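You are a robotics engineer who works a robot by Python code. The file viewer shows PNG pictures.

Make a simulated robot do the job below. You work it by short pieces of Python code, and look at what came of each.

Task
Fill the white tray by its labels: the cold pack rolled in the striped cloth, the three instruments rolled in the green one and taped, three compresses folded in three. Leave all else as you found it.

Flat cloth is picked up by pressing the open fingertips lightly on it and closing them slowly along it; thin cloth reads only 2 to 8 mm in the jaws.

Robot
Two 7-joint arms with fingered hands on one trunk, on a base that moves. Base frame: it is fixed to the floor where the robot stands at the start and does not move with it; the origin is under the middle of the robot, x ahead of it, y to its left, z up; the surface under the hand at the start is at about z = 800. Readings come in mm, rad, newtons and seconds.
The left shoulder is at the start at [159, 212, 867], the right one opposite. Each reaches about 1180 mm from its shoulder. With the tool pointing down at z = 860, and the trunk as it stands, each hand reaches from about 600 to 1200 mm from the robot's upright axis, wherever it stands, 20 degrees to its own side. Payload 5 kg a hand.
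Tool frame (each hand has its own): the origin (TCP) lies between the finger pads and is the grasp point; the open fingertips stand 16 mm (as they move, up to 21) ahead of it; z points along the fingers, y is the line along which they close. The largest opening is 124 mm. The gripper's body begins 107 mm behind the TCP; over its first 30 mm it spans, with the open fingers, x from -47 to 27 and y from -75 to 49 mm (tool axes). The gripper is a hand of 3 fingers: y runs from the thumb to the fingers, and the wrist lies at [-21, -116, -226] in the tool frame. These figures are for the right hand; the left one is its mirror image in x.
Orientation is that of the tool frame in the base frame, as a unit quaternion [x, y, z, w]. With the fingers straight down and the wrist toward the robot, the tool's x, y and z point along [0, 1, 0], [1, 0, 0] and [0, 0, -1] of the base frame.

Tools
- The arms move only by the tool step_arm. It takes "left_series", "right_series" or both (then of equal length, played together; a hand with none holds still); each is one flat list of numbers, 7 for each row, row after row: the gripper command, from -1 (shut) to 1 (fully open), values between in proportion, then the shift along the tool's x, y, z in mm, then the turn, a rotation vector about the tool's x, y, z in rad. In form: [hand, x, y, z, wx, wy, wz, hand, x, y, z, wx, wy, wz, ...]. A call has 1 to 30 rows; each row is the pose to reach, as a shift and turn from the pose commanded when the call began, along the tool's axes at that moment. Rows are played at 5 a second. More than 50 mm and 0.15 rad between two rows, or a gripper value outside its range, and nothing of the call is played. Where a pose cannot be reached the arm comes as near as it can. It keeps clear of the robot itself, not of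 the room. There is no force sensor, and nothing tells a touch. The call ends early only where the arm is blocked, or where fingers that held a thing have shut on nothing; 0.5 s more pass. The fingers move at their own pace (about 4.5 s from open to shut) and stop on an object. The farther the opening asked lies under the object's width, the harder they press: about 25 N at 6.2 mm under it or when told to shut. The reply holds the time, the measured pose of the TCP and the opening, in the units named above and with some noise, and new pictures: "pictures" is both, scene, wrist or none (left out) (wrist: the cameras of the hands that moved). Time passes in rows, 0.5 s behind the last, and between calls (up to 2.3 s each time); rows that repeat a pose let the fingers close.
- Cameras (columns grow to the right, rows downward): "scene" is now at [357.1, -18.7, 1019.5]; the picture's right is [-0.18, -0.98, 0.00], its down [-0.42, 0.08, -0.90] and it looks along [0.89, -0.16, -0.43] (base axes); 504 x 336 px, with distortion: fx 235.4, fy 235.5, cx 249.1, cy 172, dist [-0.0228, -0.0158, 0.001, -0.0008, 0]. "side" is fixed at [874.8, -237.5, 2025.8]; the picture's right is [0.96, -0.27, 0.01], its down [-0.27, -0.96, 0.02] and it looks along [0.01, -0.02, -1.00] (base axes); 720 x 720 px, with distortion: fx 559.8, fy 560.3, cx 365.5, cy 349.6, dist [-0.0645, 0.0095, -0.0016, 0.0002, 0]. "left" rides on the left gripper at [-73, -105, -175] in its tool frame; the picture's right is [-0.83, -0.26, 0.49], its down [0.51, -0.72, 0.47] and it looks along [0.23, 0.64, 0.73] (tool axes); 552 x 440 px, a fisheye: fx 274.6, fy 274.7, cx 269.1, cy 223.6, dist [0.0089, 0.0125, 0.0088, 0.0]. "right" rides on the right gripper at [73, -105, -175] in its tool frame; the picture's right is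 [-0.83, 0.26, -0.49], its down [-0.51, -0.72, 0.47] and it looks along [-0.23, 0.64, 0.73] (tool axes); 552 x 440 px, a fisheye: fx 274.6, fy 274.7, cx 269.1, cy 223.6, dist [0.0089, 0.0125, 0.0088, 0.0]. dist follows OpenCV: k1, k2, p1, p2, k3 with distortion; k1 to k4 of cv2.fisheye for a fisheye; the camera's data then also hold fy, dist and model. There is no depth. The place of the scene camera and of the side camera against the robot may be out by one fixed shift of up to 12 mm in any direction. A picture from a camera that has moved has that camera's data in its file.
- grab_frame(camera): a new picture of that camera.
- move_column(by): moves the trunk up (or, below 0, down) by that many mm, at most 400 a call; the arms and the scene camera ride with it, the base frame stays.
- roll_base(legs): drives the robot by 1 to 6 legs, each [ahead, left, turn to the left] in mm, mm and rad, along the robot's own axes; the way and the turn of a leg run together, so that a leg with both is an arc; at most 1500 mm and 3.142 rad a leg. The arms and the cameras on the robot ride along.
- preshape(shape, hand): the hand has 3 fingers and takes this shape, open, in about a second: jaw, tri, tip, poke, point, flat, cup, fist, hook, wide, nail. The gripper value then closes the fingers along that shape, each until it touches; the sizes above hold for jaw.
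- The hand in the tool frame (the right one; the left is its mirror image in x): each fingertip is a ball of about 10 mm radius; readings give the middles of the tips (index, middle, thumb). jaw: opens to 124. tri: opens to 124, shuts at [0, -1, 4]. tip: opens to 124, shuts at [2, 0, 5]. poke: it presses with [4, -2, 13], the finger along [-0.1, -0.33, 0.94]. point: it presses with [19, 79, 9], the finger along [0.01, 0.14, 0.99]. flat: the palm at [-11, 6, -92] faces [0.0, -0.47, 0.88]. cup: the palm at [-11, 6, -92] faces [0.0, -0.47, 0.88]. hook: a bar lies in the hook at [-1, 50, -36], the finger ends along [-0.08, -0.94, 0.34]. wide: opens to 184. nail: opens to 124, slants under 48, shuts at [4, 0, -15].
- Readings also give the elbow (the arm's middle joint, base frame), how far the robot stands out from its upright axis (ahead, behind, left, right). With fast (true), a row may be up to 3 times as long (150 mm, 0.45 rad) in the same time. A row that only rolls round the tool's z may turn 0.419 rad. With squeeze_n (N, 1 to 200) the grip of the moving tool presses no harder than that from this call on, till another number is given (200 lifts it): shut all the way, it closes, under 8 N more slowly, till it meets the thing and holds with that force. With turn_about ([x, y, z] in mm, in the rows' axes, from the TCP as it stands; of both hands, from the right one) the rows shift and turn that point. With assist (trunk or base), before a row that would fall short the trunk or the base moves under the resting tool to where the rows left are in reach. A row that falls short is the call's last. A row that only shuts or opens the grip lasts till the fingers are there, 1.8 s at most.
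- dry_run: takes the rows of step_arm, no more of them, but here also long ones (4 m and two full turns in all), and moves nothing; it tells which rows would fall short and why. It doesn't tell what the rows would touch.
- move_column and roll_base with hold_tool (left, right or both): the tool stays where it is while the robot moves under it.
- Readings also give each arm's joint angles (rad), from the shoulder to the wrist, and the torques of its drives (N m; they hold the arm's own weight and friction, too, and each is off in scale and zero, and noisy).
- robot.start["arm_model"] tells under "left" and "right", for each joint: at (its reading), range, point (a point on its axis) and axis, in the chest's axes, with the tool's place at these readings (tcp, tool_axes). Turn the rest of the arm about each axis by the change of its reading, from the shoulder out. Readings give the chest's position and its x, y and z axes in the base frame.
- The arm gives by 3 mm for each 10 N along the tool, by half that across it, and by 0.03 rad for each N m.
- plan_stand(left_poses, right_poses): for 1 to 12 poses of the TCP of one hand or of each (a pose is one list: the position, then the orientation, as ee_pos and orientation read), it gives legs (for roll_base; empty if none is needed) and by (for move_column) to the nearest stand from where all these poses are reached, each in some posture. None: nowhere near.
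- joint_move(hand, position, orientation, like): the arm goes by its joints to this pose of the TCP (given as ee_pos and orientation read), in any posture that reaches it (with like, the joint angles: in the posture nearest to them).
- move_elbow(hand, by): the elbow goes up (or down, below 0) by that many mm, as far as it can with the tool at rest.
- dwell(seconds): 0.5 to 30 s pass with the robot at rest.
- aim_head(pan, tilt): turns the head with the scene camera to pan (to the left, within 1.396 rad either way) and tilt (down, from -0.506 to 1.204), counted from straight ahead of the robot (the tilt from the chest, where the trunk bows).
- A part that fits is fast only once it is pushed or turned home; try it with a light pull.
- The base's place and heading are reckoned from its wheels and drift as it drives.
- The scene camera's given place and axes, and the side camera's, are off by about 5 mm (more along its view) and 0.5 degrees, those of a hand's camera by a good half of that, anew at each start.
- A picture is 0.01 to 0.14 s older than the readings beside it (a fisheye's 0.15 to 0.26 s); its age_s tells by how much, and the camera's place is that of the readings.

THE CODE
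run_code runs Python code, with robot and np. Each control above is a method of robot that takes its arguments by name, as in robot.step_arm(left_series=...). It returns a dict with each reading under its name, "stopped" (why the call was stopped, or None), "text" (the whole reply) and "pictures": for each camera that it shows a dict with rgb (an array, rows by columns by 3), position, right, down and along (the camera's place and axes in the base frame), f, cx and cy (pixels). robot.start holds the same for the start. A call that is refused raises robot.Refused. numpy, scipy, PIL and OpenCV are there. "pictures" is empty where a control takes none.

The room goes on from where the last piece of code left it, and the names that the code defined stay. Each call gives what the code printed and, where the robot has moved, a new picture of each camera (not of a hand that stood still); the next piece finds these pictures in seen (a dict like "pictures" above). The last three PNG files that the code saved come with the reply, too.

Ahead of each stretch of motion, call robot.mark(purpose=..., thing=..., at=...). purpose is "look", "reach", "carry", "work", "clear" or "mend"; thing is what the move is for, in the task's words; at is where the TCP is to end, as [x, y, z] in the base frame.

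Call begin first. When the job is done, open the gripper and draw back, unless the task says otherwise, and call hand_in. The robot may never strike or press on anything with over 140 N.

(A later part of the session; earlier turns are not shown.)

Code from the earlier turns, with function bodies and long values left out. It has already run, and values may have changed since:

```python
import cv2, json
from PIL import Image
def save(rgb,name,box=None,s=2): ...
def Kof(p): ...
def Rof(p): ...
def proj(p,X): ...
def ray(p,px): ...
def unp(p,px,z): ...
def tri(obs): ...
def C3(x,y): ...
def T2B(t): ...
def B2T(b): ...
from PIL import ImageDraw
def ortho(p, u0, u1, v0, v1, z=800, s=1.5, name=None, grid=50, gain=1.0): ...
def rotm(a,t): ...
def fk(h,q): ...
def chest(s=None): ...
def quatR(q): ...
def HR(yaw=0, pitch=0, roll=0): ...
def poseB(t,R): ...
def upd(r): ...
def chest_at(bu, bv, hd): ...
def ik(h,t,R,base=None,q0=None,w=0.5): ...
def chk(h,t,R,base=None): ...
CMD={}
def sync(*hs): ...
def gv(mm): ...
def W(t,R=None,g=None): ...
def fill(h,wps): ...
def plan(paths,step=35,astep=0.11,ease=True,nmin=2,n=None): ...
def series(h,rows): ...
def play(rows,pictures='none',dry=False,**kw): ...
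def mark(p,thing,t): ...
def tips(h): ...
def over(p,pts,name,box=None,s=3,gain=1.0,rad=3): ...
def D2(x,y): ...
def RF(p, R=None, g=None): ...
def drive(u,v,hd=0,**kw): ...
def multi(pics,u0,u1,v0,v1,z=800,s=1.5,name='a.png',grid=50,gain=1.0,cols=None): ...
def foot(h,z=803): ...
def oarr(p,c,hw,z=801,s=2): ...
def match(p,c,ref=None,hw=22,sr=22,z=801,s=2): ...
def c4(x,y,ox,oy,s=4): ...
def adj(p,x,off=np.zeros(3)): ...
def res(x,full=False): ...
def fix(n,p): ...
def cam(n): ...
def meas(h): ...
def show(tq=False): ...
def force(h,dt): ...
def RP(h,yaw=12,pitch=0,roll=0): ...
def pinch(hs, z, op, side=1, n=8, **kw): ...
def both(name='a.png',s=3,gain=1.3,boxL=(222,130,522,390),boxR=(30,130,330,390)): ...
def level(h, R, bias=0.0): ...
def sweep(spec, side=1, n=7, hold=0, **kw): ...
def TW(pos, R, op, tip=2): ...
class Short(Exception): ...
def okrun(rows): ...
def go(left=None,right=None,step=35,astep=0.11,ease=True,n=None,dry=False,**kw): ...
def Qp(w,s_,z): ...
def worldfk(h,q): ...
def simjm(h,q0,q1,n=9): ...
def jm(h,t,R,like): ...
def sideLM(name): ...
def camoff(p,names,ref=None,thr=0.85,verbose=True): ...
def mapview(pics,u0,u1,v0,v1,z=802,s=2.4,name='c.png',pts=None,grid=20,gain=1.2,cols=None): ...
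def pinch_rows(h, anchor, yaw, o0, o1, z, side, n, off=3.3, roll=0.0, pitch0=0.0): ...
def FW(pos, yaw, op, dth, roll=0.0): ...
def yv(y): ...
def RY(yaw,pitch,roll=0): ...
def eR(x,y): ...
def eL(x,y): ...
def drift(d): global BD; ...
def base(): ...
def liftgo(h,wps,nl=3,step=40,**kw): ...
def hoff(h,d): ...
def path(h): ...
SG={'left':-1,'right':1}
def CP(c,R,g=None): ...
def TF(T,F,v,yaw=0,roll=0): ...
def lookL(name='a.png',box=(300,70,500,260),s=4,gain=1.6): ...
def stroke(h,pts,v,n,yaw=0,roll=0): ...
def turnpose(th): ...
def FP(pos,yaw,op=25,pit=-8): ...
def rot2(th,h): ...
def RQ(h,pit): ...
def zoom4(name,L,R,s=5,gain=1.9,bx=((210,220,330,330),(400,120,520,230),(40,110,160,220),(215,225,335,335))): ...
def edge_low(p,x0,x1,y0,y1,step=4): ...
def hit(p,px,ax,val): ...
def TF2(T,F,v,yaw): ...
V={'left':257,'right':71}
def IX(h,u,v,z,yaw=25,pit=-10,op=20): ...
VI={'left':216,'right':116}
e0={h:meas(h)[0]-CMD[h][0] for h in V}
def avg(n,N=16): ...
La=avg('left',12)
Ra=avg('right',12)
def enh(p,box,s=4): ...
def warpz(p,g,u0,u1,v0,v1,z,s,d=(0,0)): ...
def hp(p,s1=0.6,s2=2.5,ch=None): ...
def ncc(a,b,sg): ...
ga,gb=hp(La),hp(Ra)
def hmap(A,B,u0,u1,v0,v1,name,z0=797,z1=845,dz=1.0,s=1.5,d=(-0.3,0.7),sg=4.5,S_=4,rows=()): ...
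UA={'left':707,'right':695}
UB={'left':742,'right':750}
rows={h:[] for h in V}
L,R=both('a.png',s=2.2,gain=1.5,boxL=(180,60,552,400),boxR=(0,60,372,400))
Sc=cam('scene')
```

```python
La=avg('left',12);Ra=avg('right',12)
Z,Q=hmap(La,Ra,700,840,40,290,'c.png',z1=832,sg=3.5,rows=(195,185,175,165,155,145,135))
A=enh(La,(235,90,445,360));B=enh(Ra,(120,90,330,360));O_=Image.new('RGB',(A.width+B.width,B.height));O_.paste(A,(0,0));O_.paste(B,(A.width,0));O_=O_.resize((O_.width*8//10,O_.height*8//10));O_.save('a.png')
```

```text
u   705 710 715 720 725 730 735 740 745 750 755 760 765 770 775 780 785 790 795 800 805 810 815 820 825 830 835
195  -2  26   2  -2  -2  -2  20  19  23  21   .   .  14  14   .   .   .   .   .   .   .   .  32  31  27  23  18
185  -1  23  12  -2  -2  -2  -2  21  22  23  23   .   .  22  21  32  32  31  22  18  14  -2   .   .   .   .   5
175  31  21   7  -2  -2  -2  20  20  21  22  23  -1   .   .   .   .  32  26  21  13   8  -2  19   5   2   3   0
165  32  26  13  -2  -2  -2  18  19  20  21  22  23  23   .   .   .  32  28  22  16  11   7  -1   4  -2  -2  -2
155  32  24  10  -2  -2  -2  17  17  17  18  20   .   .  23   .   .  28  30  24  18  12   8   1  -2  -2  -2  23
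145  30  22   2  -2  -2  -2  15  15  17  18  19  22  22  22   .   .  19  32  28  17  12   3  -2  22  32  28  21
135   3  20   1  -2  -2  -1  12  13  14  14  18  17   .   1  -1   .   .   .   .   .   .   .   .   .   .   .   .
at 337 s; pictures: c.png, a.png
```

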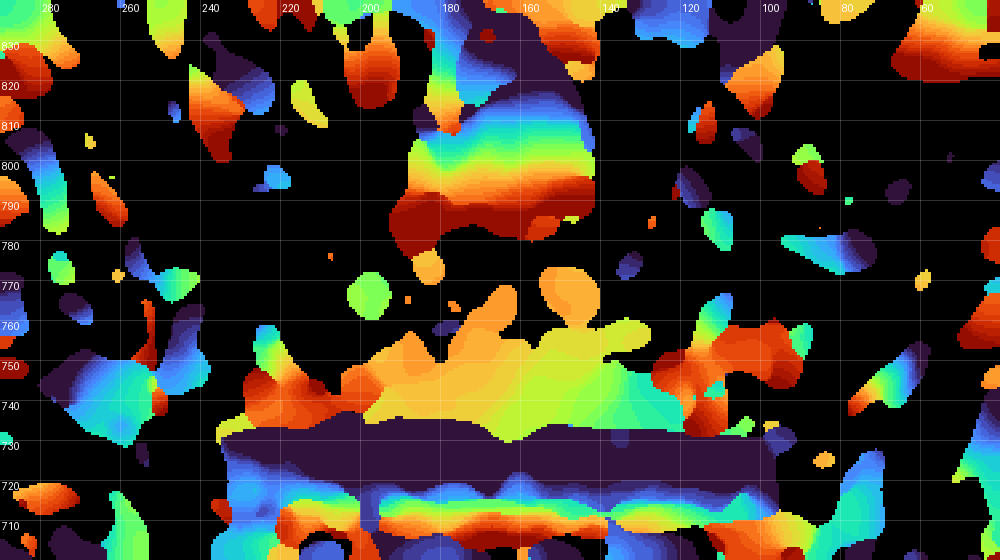

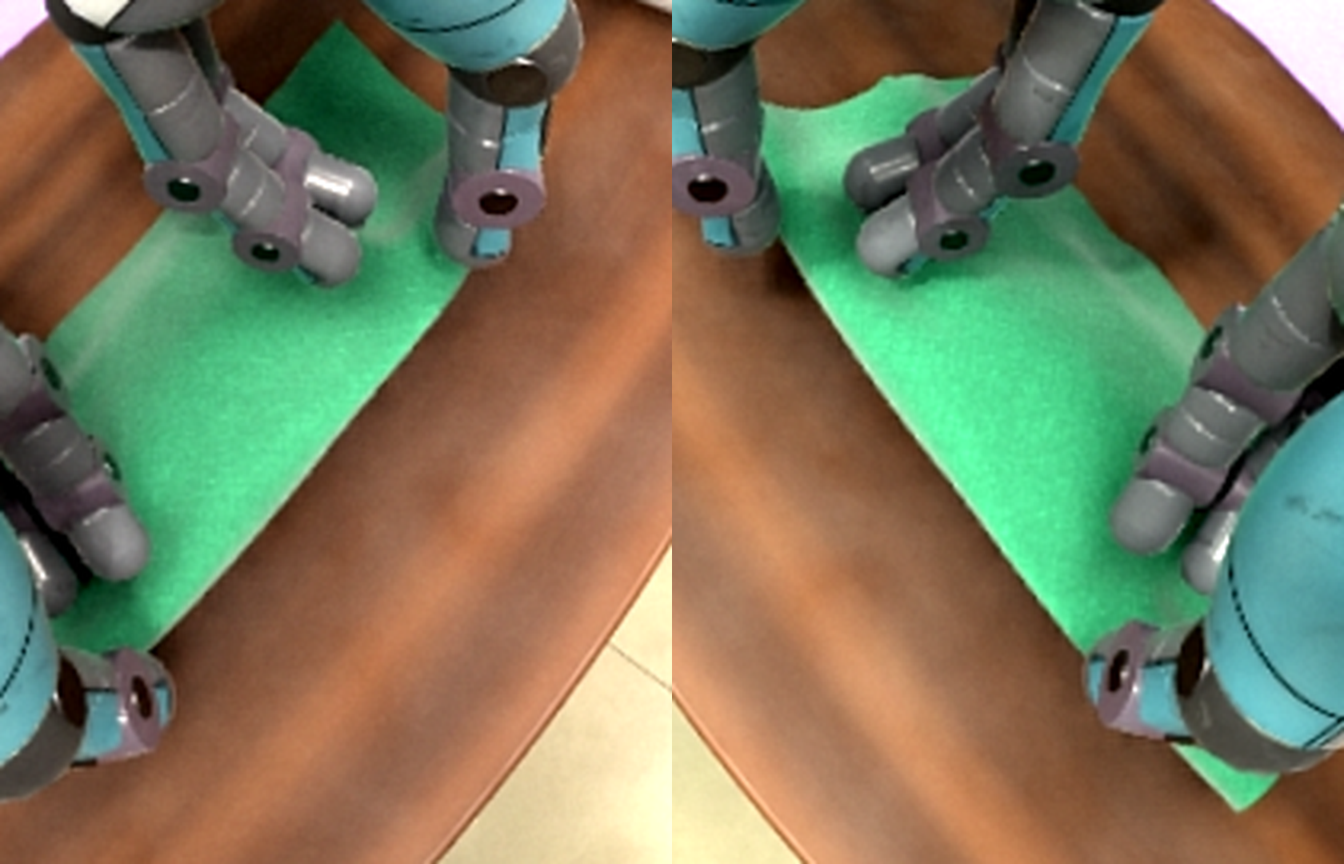

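```python
VI={'left':240,'right':90}
wp={h:[IX(h,CMD[h][0][0]+16,(VI[h]*.3+(216 if h=='left' else 116)*.7),848,22,-13,26),IX(h,806,VI[h],838,12,-22,50)] for h in V}
go(**wp,n=7);show();e0={h:meas(h)[0]-CMD[h][0] for h in V}
La=avg('left',12);Ra=avg('right',12)
Z,Q=hmap(La,Ra,700,840,20,310,'c.png',z1=832,sg=3.5,rows=(235,220,200,180,165,150,130,110,95))
A=enh(La,(235,90,500,370));B=enh(Ra,(60,90,330,370));O_=Image.new('RGB',(A.width+B.width,B.height));O_.paste(A,(0,0));O_.paste(B,(A.width,0));O_=O_.resize((O_.width*7//10,O_.height*7//10));O_.save('a.png')
mapview([cam('scene'),cam('side')],690,850,10,320,z=805,s=2.6,name='b.png',gain=1.6,grid=10)
```

```text
left [778.5 255.3 855.9] cmd-err [ 0.3 -0.2  1.3] open 49.0 tips [[-8.7, 34.0, 5.1], [15.6, 34.6, 5.2], [0.0, -34.8, 3.3]] 
right [777.   74.4 854.9] cmd-err [-1.2 -0.1  0.3] open 49.0 tips [[8.3, 35.5, 5.8], [-15.5, 34.9, 3.7], [0.6, -35.2, 2.9]] 
t 338.6 base [ 49.8 164.1  -0.3] stopped None
u   705 710 715 720 725 730 735 740 745 750 755 760 765 770 775 780 785 790 795 800 805 810 815 820 825 830 835
235  -2   0   3   9   .  -2  -1  15   .   .   .   .   .   .   .   7   6   .  26  13   .   .   .   .   .   .   .
220   .  -2  32  32   .   .  17  -2   .   .  17   .   .   .   .   .   .   .   .   .   .   .  -1  -2  -2  -2  -2
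200  -2  -2   0   0   .   .   .   .   .   .   .   .   .   .   .   .   .   9   .   .   .   .  -2  32  32  12  27
180   .  -2  24   .   .   .   .   .   .   .   .   .   .   .   .   .   .   .   .   .   3   3   2  -1  -2  -2  -2
165   1   4  32   .   .   .   .   .   .   .   .   .   .   .   .   .  13   .   .   .   .   .   .  32  27   6  -2
150   .   2  32   .   .   .   .   .  14   .   .   .   .   .  14   .   .   .   .   .   .   .   .   .  15   7  32
130   .   1   .   .   .   .   .   .   .   .   .   .   .   .   .   .   .   .   .   8  32  32  32  21   9  -2  13
110   2   3   .   .   .   .   .   .   .   .   .   .   .   .   .   .   .   .   8   6  32  32  28   8   0  -2  -1
 95   .   .   .   .   .   .  27  27   .   .   .   .   .   .  26   .   .   .   .   .  32  32   .   .   .   .   .
at 339 s; pictures: scene, right, left, side, c.png, a.png, b.png
```

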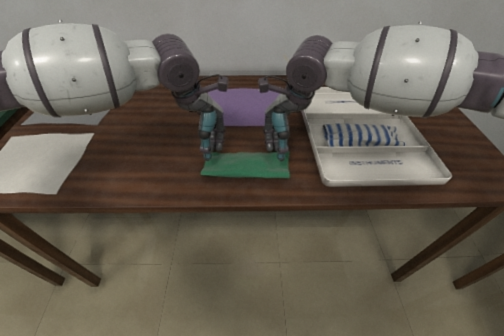

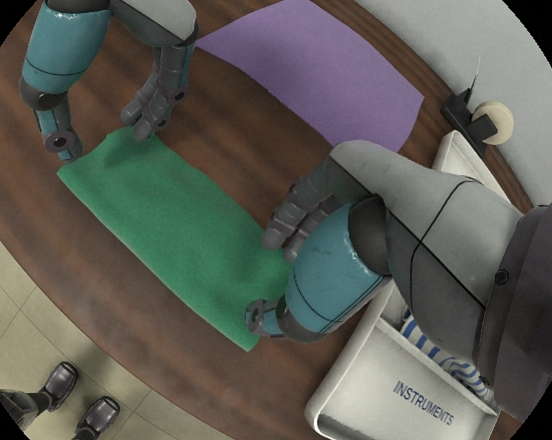

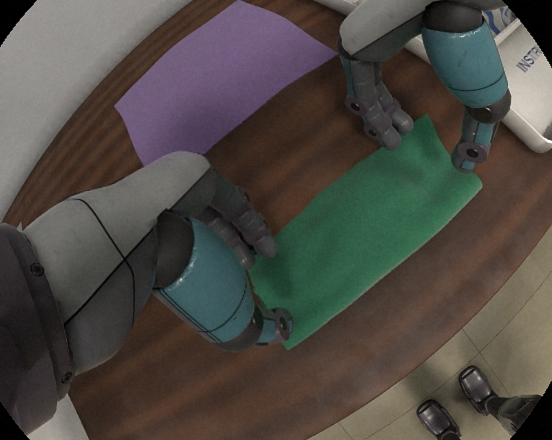

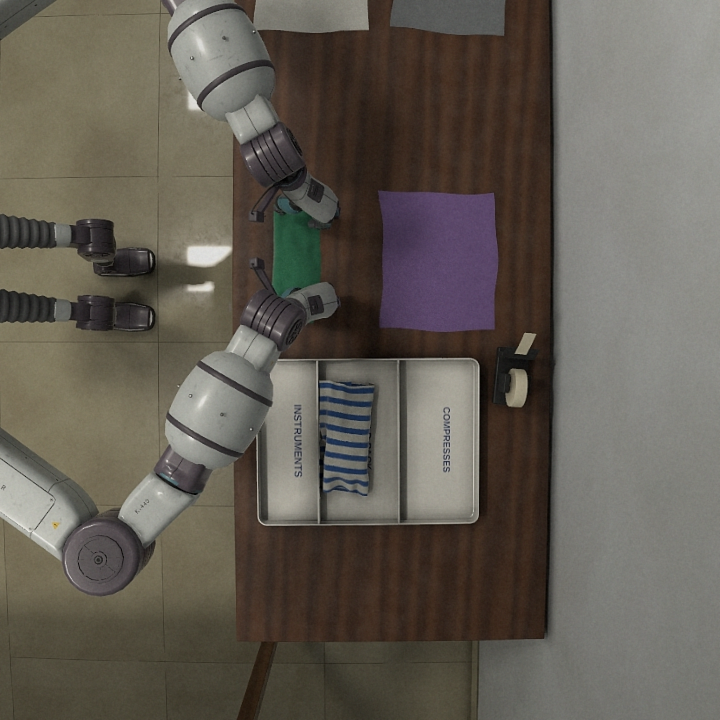

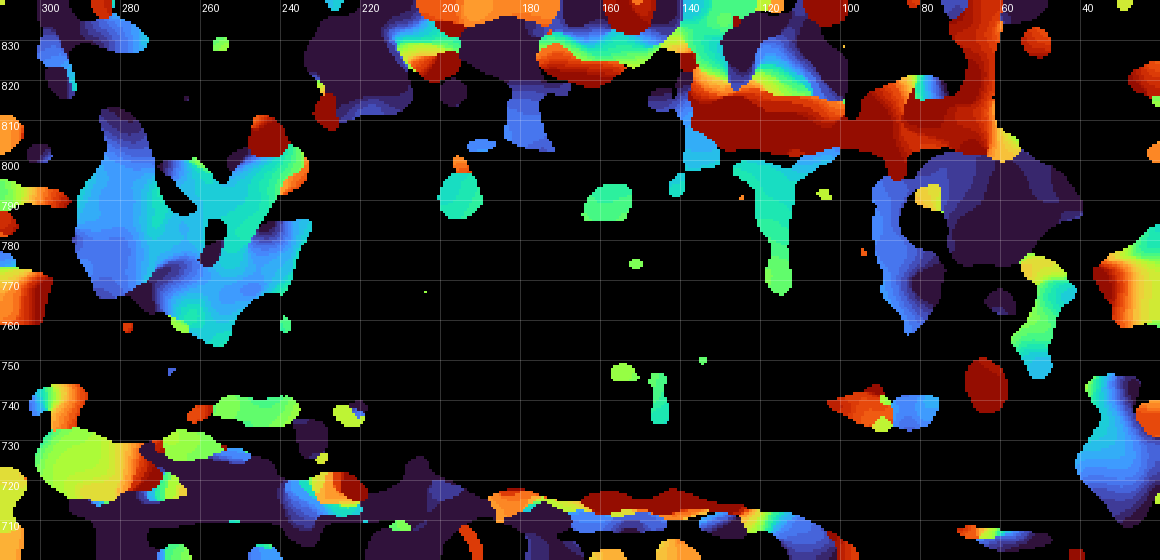

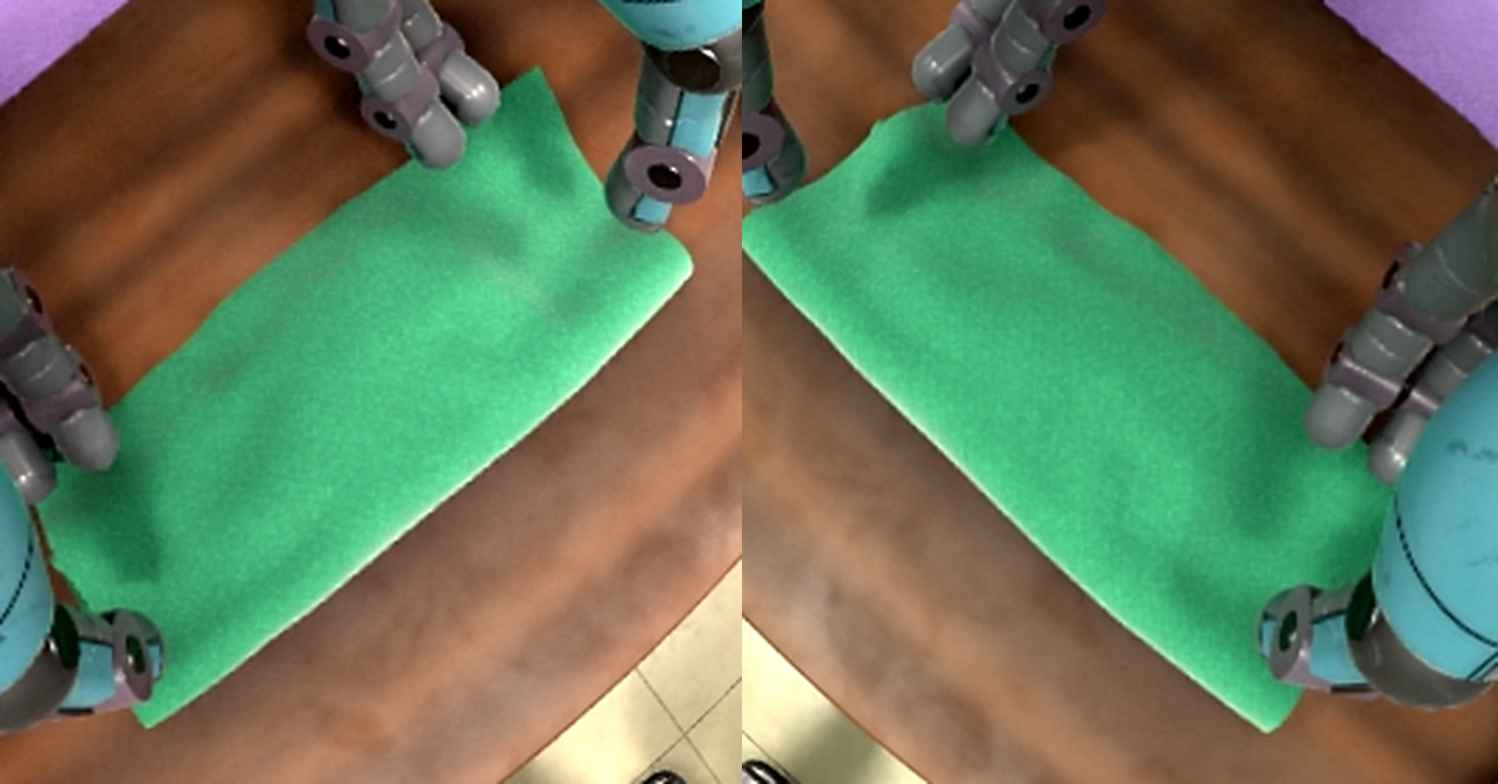

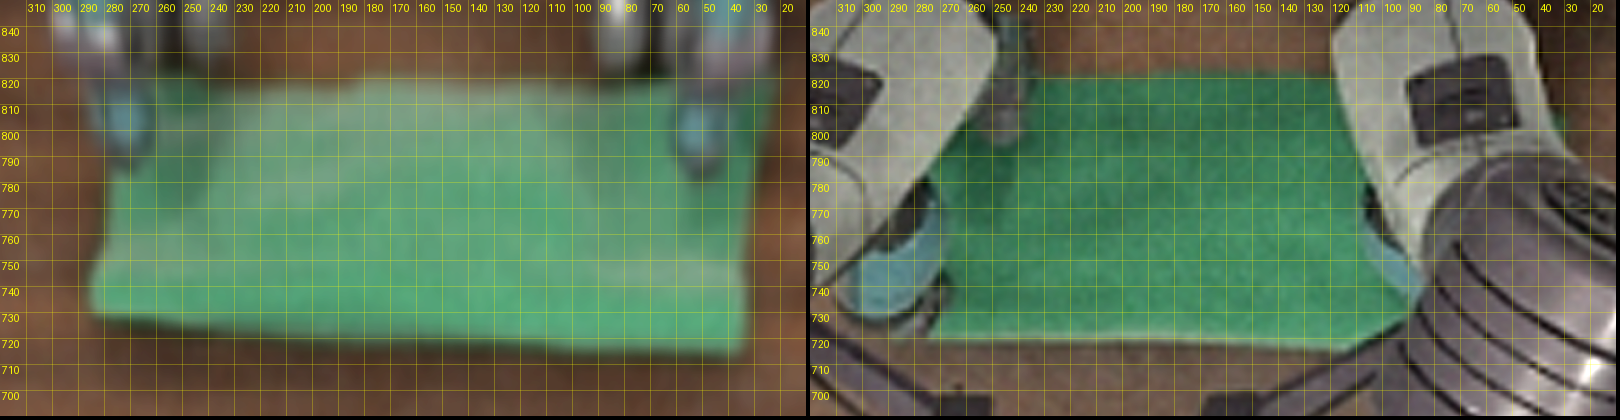

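```python
def stcal(A,B,cloth,table):
    ga,gb=hp(A),hp(B);u0,u1,v0,v1=cloth;best=(-1,0)
    WA={z:warpz(A,ga,u0,u1,v0,v1,z,1.5) for z in np.arange(797,840,2.)}
    for du in np.arange(-5,5.1,.5):
        C=np.array([ncc(a,warpz(B,gb,u0,u1,v0,v1,z,1.5,(du,0)),7) for z,a in WA.items()]).max(0).mean()
        if C>best[0]: best=(C,du)
    du=best[1];u0,u1,v0,v1=table;g1,g2=hp(A,.8,5),hp(B,.8,5);a=warpz(A,g1,u0,u1,v0,v1,799,1.5);sc=[]
    for dv in np.arange(-6,6.1,.25):
        b=warpz(B,g2,u0,u1,v0,v1,799,1.5,(du,dv));sc.append(((a*b).sum()/np.sqrt((a*a).sum()*(b*b).sum()),dv))
    print('du',best,'dv',max(sc));return du,max(sc)[1]
d=stcal(La,Ra,(735,800,120,210),(640,705,90,240))
Z,Q=hmap(La,Ra,700,840,20,310,'c.png',z1=832,sg=3.5,d=d,rows=(250,235,220,200,180,165,150,130,110,95,80))
```

```text
du (np.float32(0.7661924), np.float64(-2.0)) dv (np.float32(0.90628684), np.float64(-0.5))
u   705 710 715 720 725 730 735 740 745 750 755 760 765 770 775 780 785 790 795 800 805 810 815 820 825 830 835
250  -2  -2  -2  13  18  19  18  17  16  15  14  13  12  12  12  12  12  11   9   2   .   .   .   .   .   .   .
235   0   1   3   7  19  20  20  18  18  17  17  16  16  16  15  14  13  12  32  19   .   .   .   .  -2  -2   .
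220  -2  -2  -1  13  19  20  20  19  19  20  20  20  19  17  16  15  14  12  11   9  27  26   5   4   2   3  -1
200  -2  -1   0   0  21  21  22  21  21  21  21  21  20  19  16  15  14  13  13  11   9  32   3   2   1  -2   1
180   2  -2  -2  17  19  21  21  21  21  21  21  21  21  21  20  19  17  15  14  12   9   7   6   5   5   4  26
165   2  -2   8  22  19  19  19  20  20  20  20  20  20  20  20  19  18  17  15  12   9   7   4   3  30  10   0
150  -2  -2  20  28  15  17  17  18  17  18  18  18  18  18  18  17  16  15  14  13   9   7   4  32  20  -2  -2
130  -2  -2   8  15  15  15  16  16  16  16  16  16  17  17  17  16  15  15  13  12  11   9   5  26  14  14  15
110   1   1  25  14  14  15  15  15  14  15  15  16  16  16  16  15  14  13  11  10  31  23   5   1  -2  -2  -2
 95  -2  -2  31  13  14  15  14  13  11  11  10   9  10   9   8   8   8   8   7   .  32   .   .   .   .   .   .
 80  -2  -2  32  29  13  13  11   9   7   7   5   5   4   4   4   4   4   4   4   4  32  32  11   8   .   .   .
at 339 s; pictures: c.png
```

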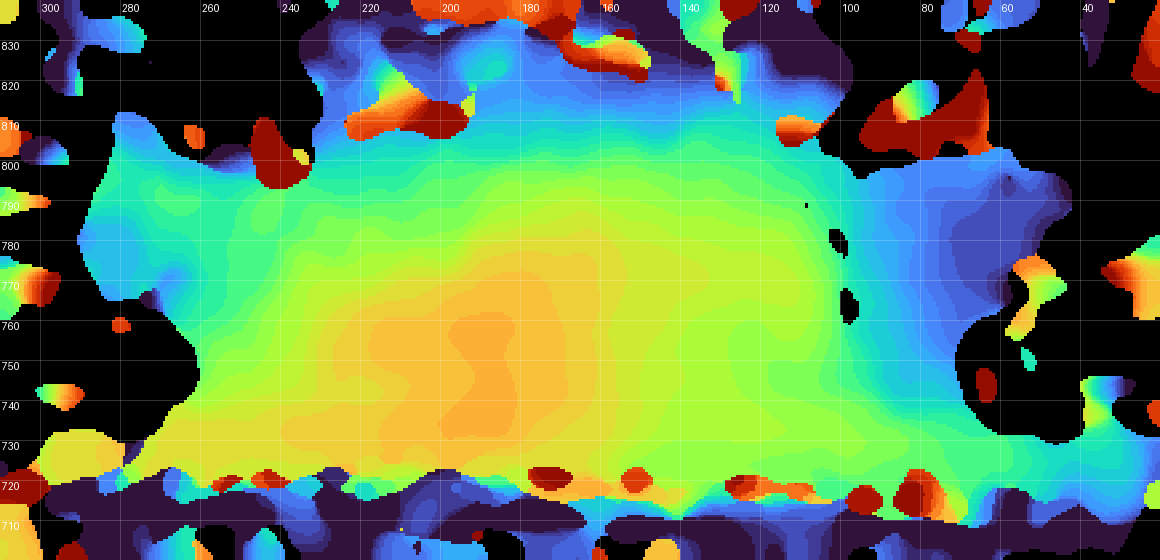

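```python
def IX(h,u,v,z,yaw=25,pit=-10,op=20,roll=0):
    R_=RP(h,yaw,pit,roll);t=np.array([8.5*SG[h],op/2+9.5,5.]);return W(np.array([u,v,z])-R_@t,R_,gv(op))
mark('work','green cloth: pull the wrap snug',[810,75,828])
UA={'left':811,'right':807};RL={'left':-3,'right':-6};VI={'left':240,'right':92};ZP={'left':809.5,'right':810.5}
go(**{h:[IX(h,UA[h],VI[h],822,12,-22,50,RL[h]),IX(h,UA[h],VI[h],ZP[h],12,-22,50,RL[h])] for h in V},n=5);show()
for h in V: print(tips(h),meas(h)[0]-CMD[h][0]-e0[h])
DU={'left':28,'right':34}
rows={h:[IX(h,UA[h]+DU[h]*f,VI[h],ZP[h],12,-22,50,RL[h]) for f in(.1,.28,.48,.68,.87,1)] for h in V};play(rows);show()
La=avg('left',10);Ra=avg('right',10);d=stcal(La,Ra,(745,800,120,210),(650,715,90,240))
Z,Q=hmap(La,Ra,710,870,20,310,'c.png',z1=832,sg=3.5,d=d,rows=(250,235,220,200,165,130,110,95,80))
A=enh(La,(235,90,500,370));B=enh(Ra,(60,90,330,370));O_=Image.new('RGB',(A.width+B.width,B.height));O_.paste(A,(0,0));O_.paste(B,(A.width,0));O_=O_.resize((O_.width*7//10,O_.height*7//10));O_.save('a.png')
mapview([cam('scene'),cam('side')],690,880,10,320,z=805,s=2.6,name='b.png',gain=1.6,grid=10)
```

```text
left [783.4 254.2 829.1] cmd-err [ 0.1 -1.   2.6] open 49.0 tips [[-8.7, 34.0, 5.1], [14.3, 34.7, 5.3], [0.0, -35.6, 3.6]] 
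right [779.1  77.3 831.6] cmd-err [-0.4  0.3  3.7] open 49.0 tips [[8.7, 33.0, 4.3], [-15.5, 34.9, 3.7], [0.6, -35.2, 2.9]] 
t 340.0 base [ 49.8 164.1  -0.3] stopped None
[[810.7 238.8 812.4]
 [816.1 261.1 811.2]
 [749.8 261.8 838.6]] [-0.2 -0.9  1.3]
[[805.6  92.2 815.6]
 [813.1  69.1 816. ]
 [745.9  70.4 841.6]] [0.9 0.4 3.4]
left [810.7 254.5 828.8] cmd-err [-0.6 -0.7  2.3] open 51.3 tips [[-8.7, 33.4, 4.0], [15.2, 34.2, 4.3], [0.0, -35.6, 3.6]] 
right [812.   77.5 832.6] cmd-err [-1.4  0.4  4.7] open 50.5 tips [[7.9, 34.6, 3.6], [-15.5, 34.9, 3.7], [0.3, -35.4, 4.0]] 
t 341.7 base [ 49.9 164.1  -0.3] stopped None
du (np.float32(0.7511085), np.float64(0.0)) dv (np.float32(0.8174036), np.float64(0.0))
u   715 720 725 730 735 740 745 750 755 760 765 770 775 780 785 790 795 800 805 810 815 820 825 830 835 840 845 850 855 860 865
250  -2  -2  -2  -2   4  16  21  20  19  18  17  16  15  14  13  12  12  11   9   8   7   5   6   1  12  17  20  32   .   .   .
235   3   4  -2  -2  -2  20  20  20  20  20  19  18  18  16  15  14  13  12   9   7   5   3   2  14  17  21  30  27  32  32  32
220  -2  -2  -2  -2  -2  12  19  21  21  22  21  20  19  18  17  15  13  11   9   7   5   4   2   1   0  15  12   8   2   4   2
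200   2   2  -1  -2  -2  -2  15  18  21  22  22  21  20  18  17  15  13  11   9   7   4   3   3   2  32  26  15   9   4  -2   8
165  -2   .   .  -2  -2  -2  -2  -2  23  24  23  22  18  17  16  14  14  13  11  10   7   5   3   0  -1  30  24  18  11   6  13
130   0   3  -2  -2  -2  -2  -2  -2  20  21  20  19  18  17  15  13  12  12  12  10   9   7   4   2   0  32  31  24  16   8  11
110   1   2   .   .  -2  -2  -2  -2  -1  20  20  20  17  12  11  11  11  11  10   9   9   8   6   4   1  -1  -2  -2  -2  -2  32
 95   .   .   .   .  -2  -2  -2  -2  -2  18  18  17  13  10   9   9   .   .   .   .   .   .  12   4   4   7   8  21  27   .   .
 80   .   .  -2   2  -2  -2  -2  -2  -2  15  15  14   8   2   1   0  -1  -1  -2  -2  -2   .  17  10   6   5   5   9  22  22  21
at 342 s; pictures: scene, right, left, side, c.png, a.png, b.png
```

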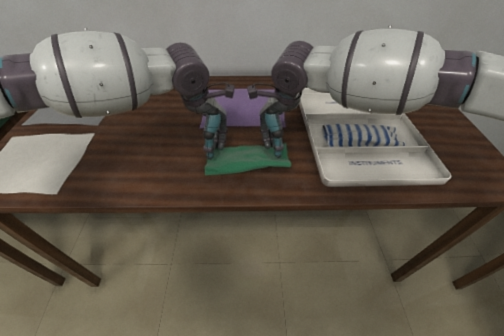

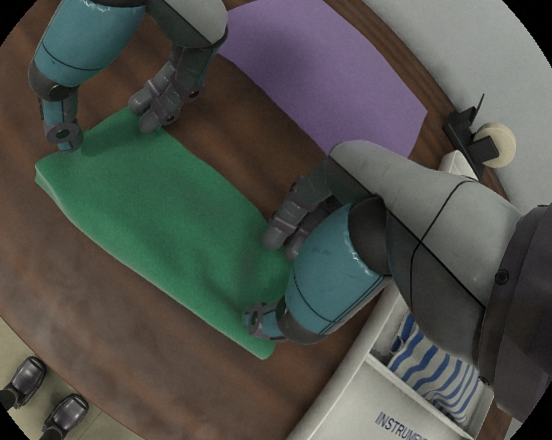

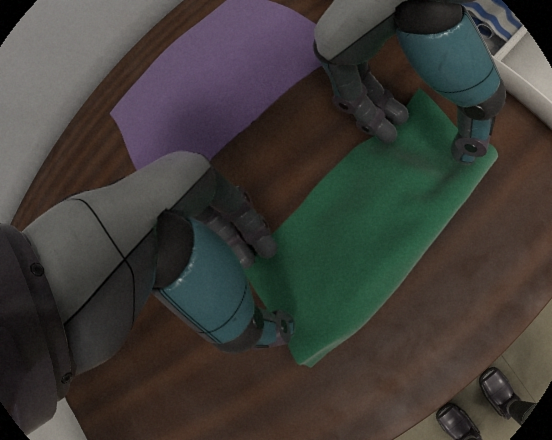

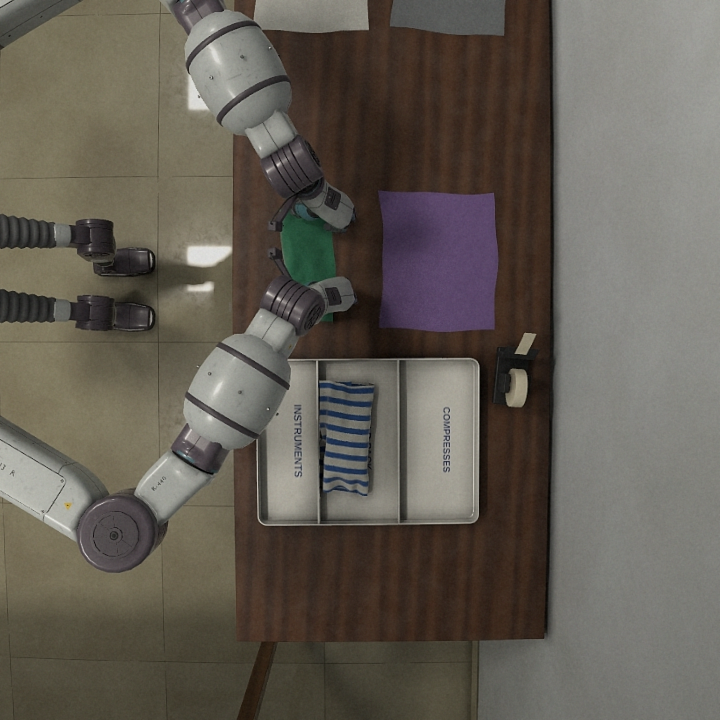

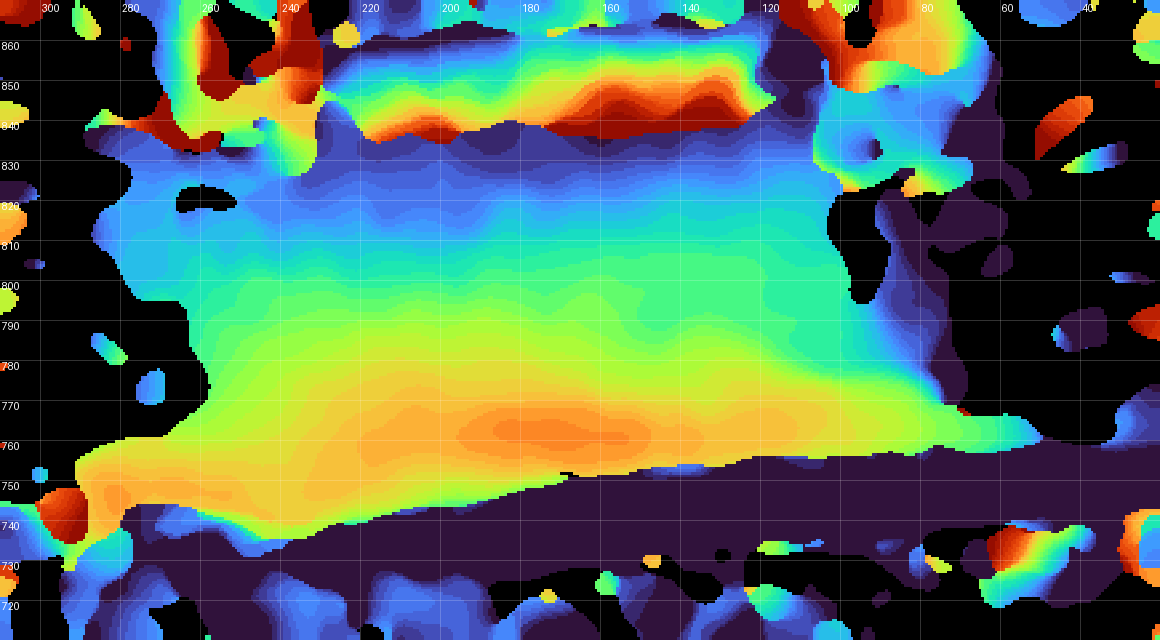

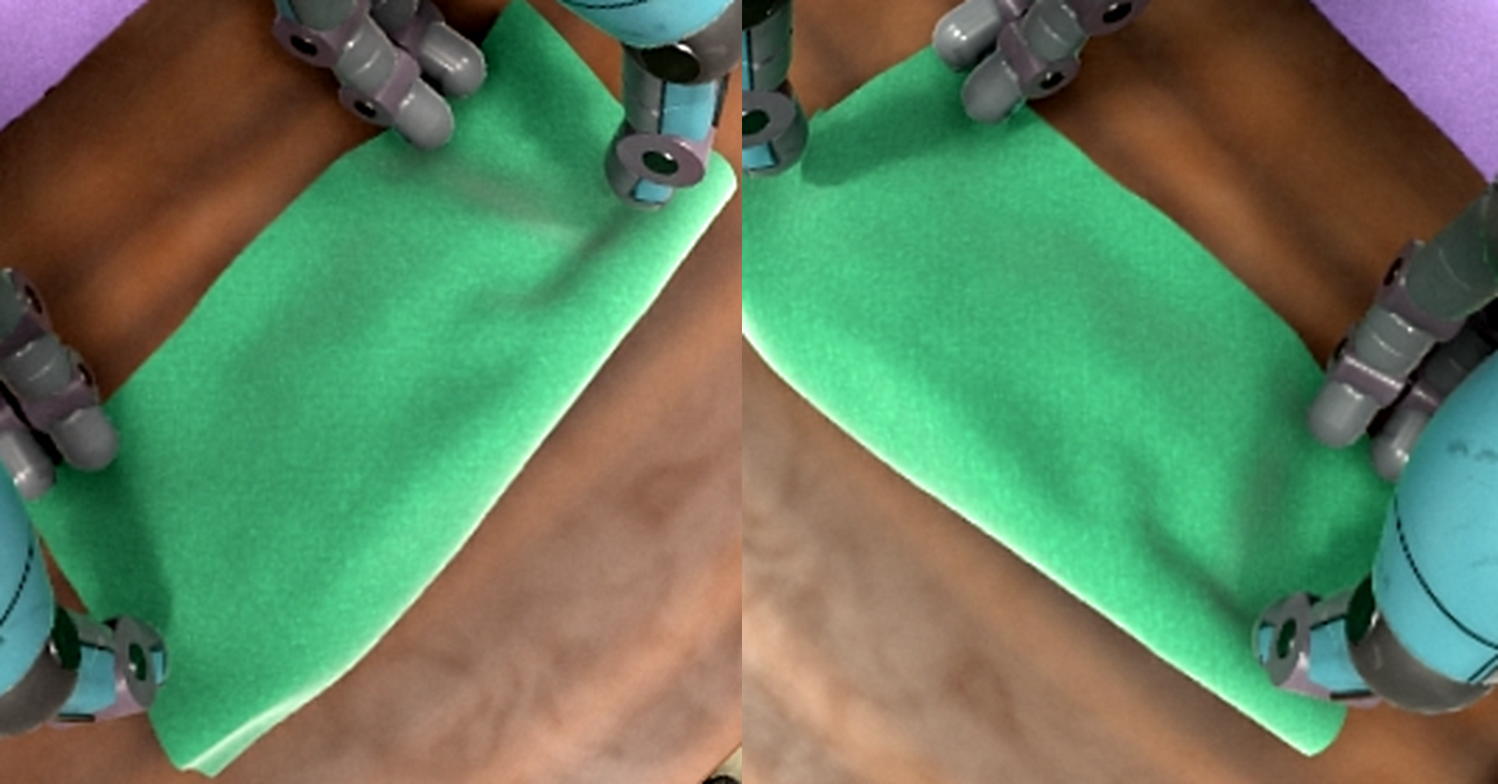

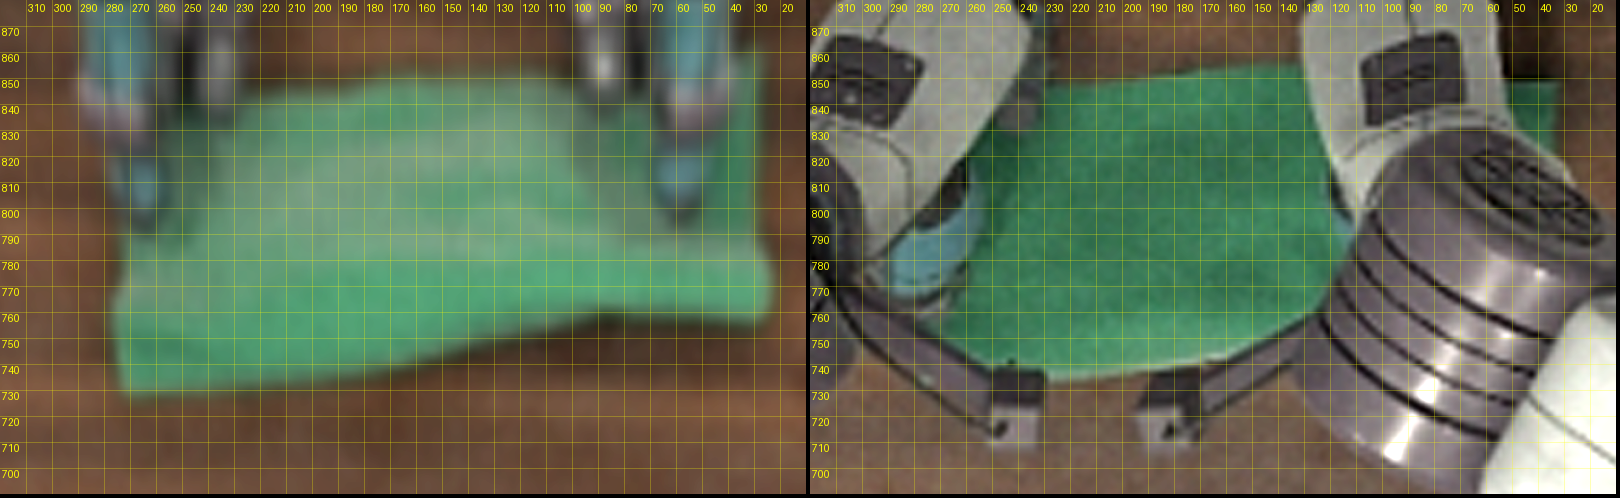

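```python
L,R=both('a.png',s=2.4,gain=1.5,boxL=(200,110,552,420),boxR=(0,110,352,420))
Sd=avg('side',8);Sc=avg('scene',8)
Sd['rgb']=Sd['rgb'].astype(np.uint8);Sc['rgb']=Sc['rgb'].astype(np.uint8)
mapview([Sd,Sc],620,940,-20,340,z=810,s=2.2,name='c.png',gain=1.4)
show()
print(tips('left'),tips('right'))
```

```text
left [810.7 254.5 828.8] cmd-err [-0.6 -0.7  2.3] open 51.3 tips [[-8.7, 33.4, 4.0], [15.2, 34.2, 4.3], [0.0, -35.6, 3.6]] 
right [812.   77.5 832.6] cmd-err [-1.4  0.4  4.7] open 50.5 tips [[7.9, 34.6, 3.6], [-15.5, 34.9, 3.7], [0.3, -35.4, 4.0]] 
t 341.7 base [ 49.9 164.1  -0.3] stopped None
[[837.9 239.3 813.3]
 [843.5 262.5 812. ]
 [777.1 262.  838.3]] [[840.4  92.1 816.7]
 [846.1  69.4 816.9]
 [778.4  69.8 841.7]]
at 342 s; pictures: a.png, c.png
```

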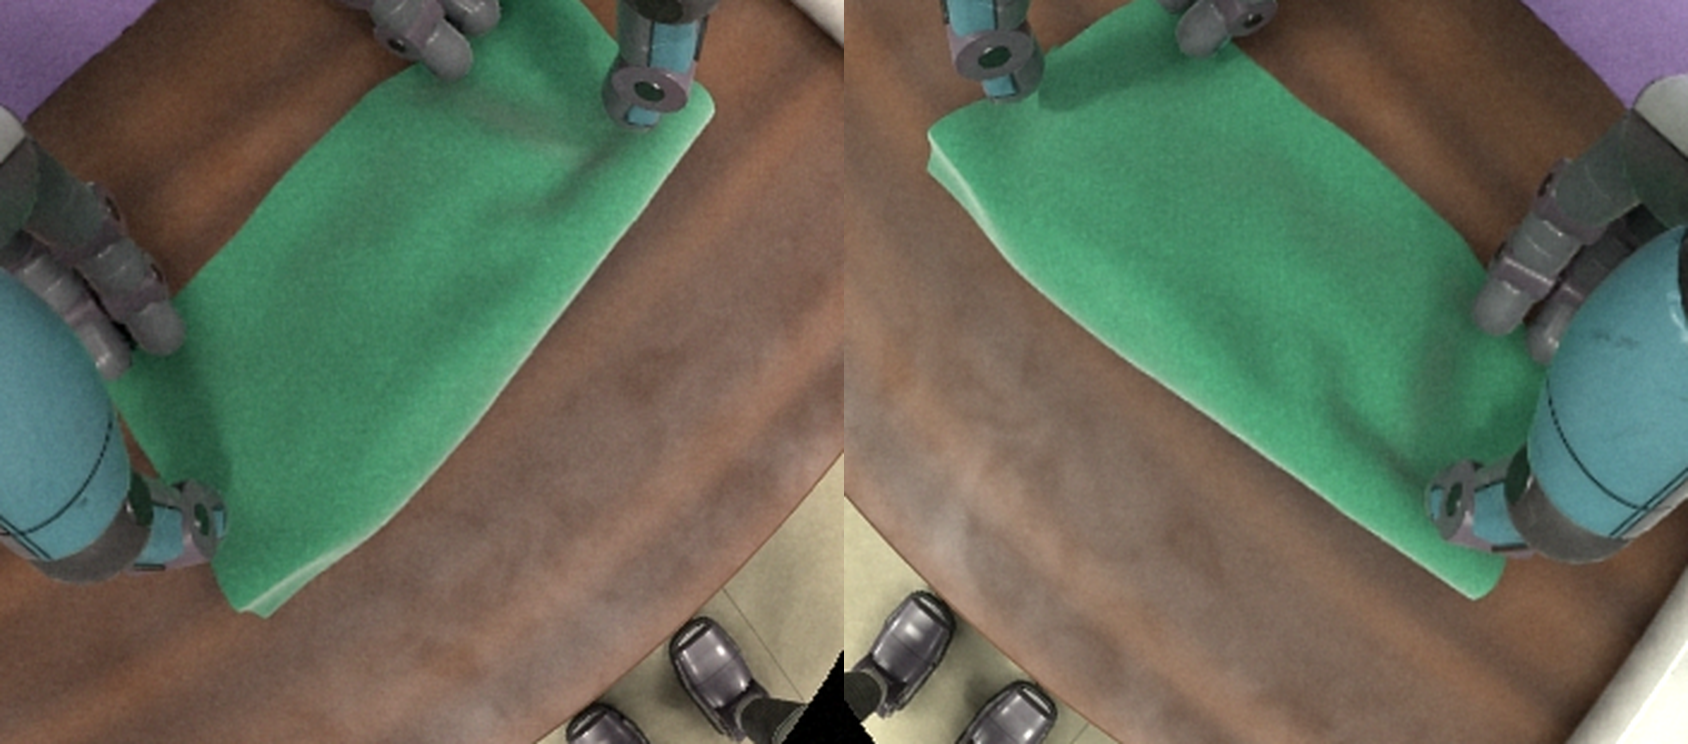

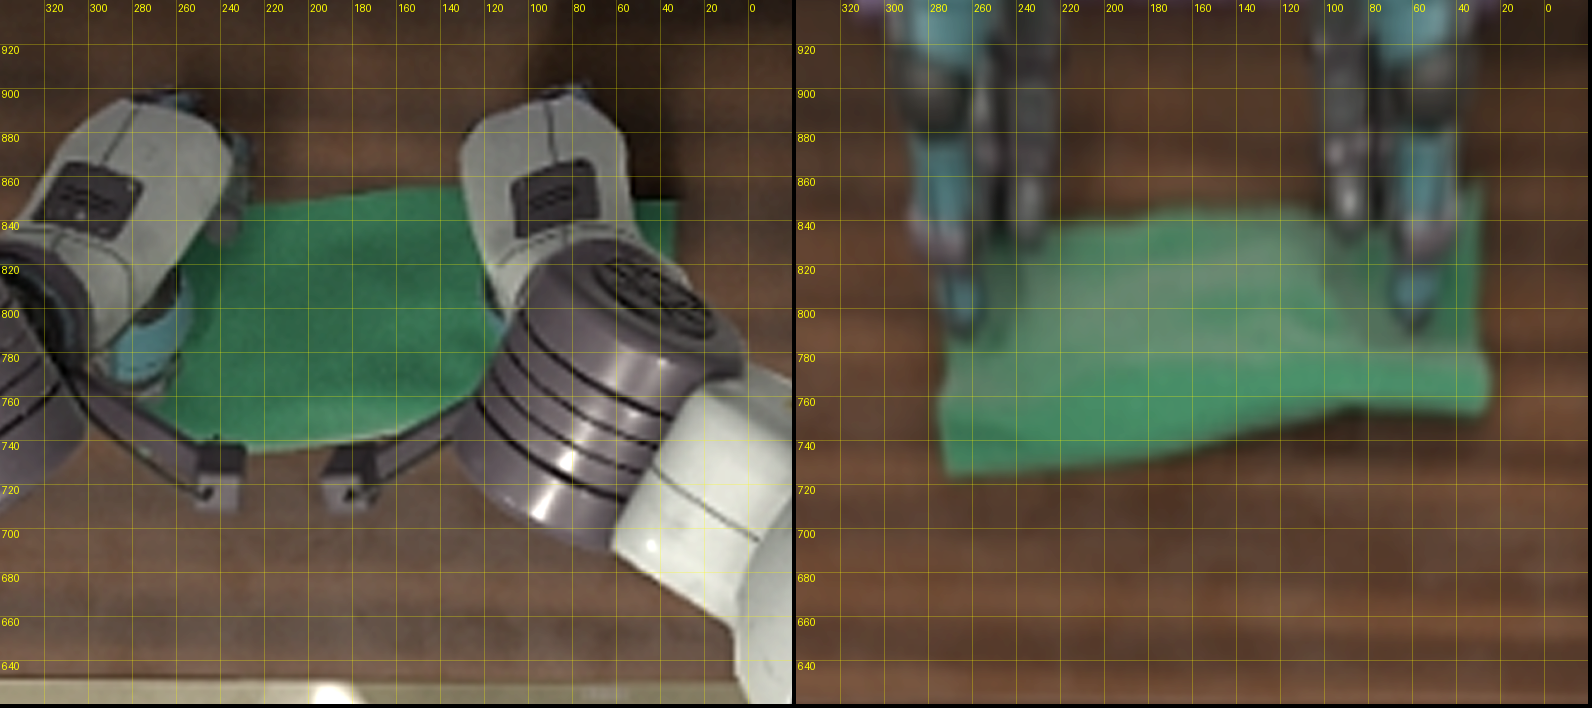

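```python
La=avg('left',20);Ra=avg('right',20)
```

```text
at 342 s; pictures: none, as the robot has not moved
```

```python
d=stcal(La,Ra,(750,840,110,220),(650,720,110,220))
Z,Q=hmap(La,Ra,715,870,50,280,'c.png',z1=830,sg=4,d=d,rows=(240,220,200,180,160,140,120,100,80))
A=dict(La);B=dict(Ra)
for p in (A,B):
    p['rgb']=np.clip((p['rgb']-40)*2.0,0,255).astype(np.uint8)
mapview([A,B],700,880,10,300,z=812,s=2.8,name='a.png',gain=1.0)
```

```text
du (np.float32(0.7491484), np.float64(0.0)) dv (np.float32(0.8378353), np.float64(-0.25))
u   720 725 730 735 740 745 750 755 760 765 770 775 780 785 790 795 800 805 810 815 820 825 830 835 840 845 850 855 860 865
240   0  -2  -2   4  22  22  21  21  20  19  18  18  17  16  15  14  12   9   7   6   5   6  11  14  21  23  24  30  29  29
220  -2  -2  -2  -2  -2  20  22  22  22  21  21  20  19  18  16  14  12  10   8   5   4   3   2   2  16  13   8   1  20   2
200   1   0  -2  -2  -2  16  20  23  23  23  22  21  19  17  16  14  12  10   8   5   4   3   2   2  24  17   9   4  -1   6
180   1  -2  -2  -2  -2  -2  18  23  24  24  23  21  19  17  16  14  13  11  10   8   6   2   1   1   0  17  14  10   6   5
160   .   .  -2  -2  -2  -2  -2  24  24  24  21  18  17  15  15  14  14  13  11   9   6   3   1   0  30  26  23  16   9  12
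140  -2  -2  -2  -2  -2  -2  -2  22  23  22  20  18  17  15  14  14  14  13  11   9   8   6   3   1  30  28  23  18   9   4
120  15   .  -2  -2  -2  -2  -2  -2  22  22  21  19  17  15  14  13  13  12  11  10   9   7   5   3   1  15  -1  -1   6   1
100   .   .  -2  -2  -2  -2  -2  -2  20  20  19  14  11  11  11  11  12   .   .   .   .  16   9   8   9   9  29  30  29  26
 80   .  -2   1   1  -2  -2  -2  -2  16  16  15   8   2   2   1   1   0  -2  -2  -2  -2  20  11   6   6   6   9  23  22  22
at 342 s; pictures: c.png, a.png
```

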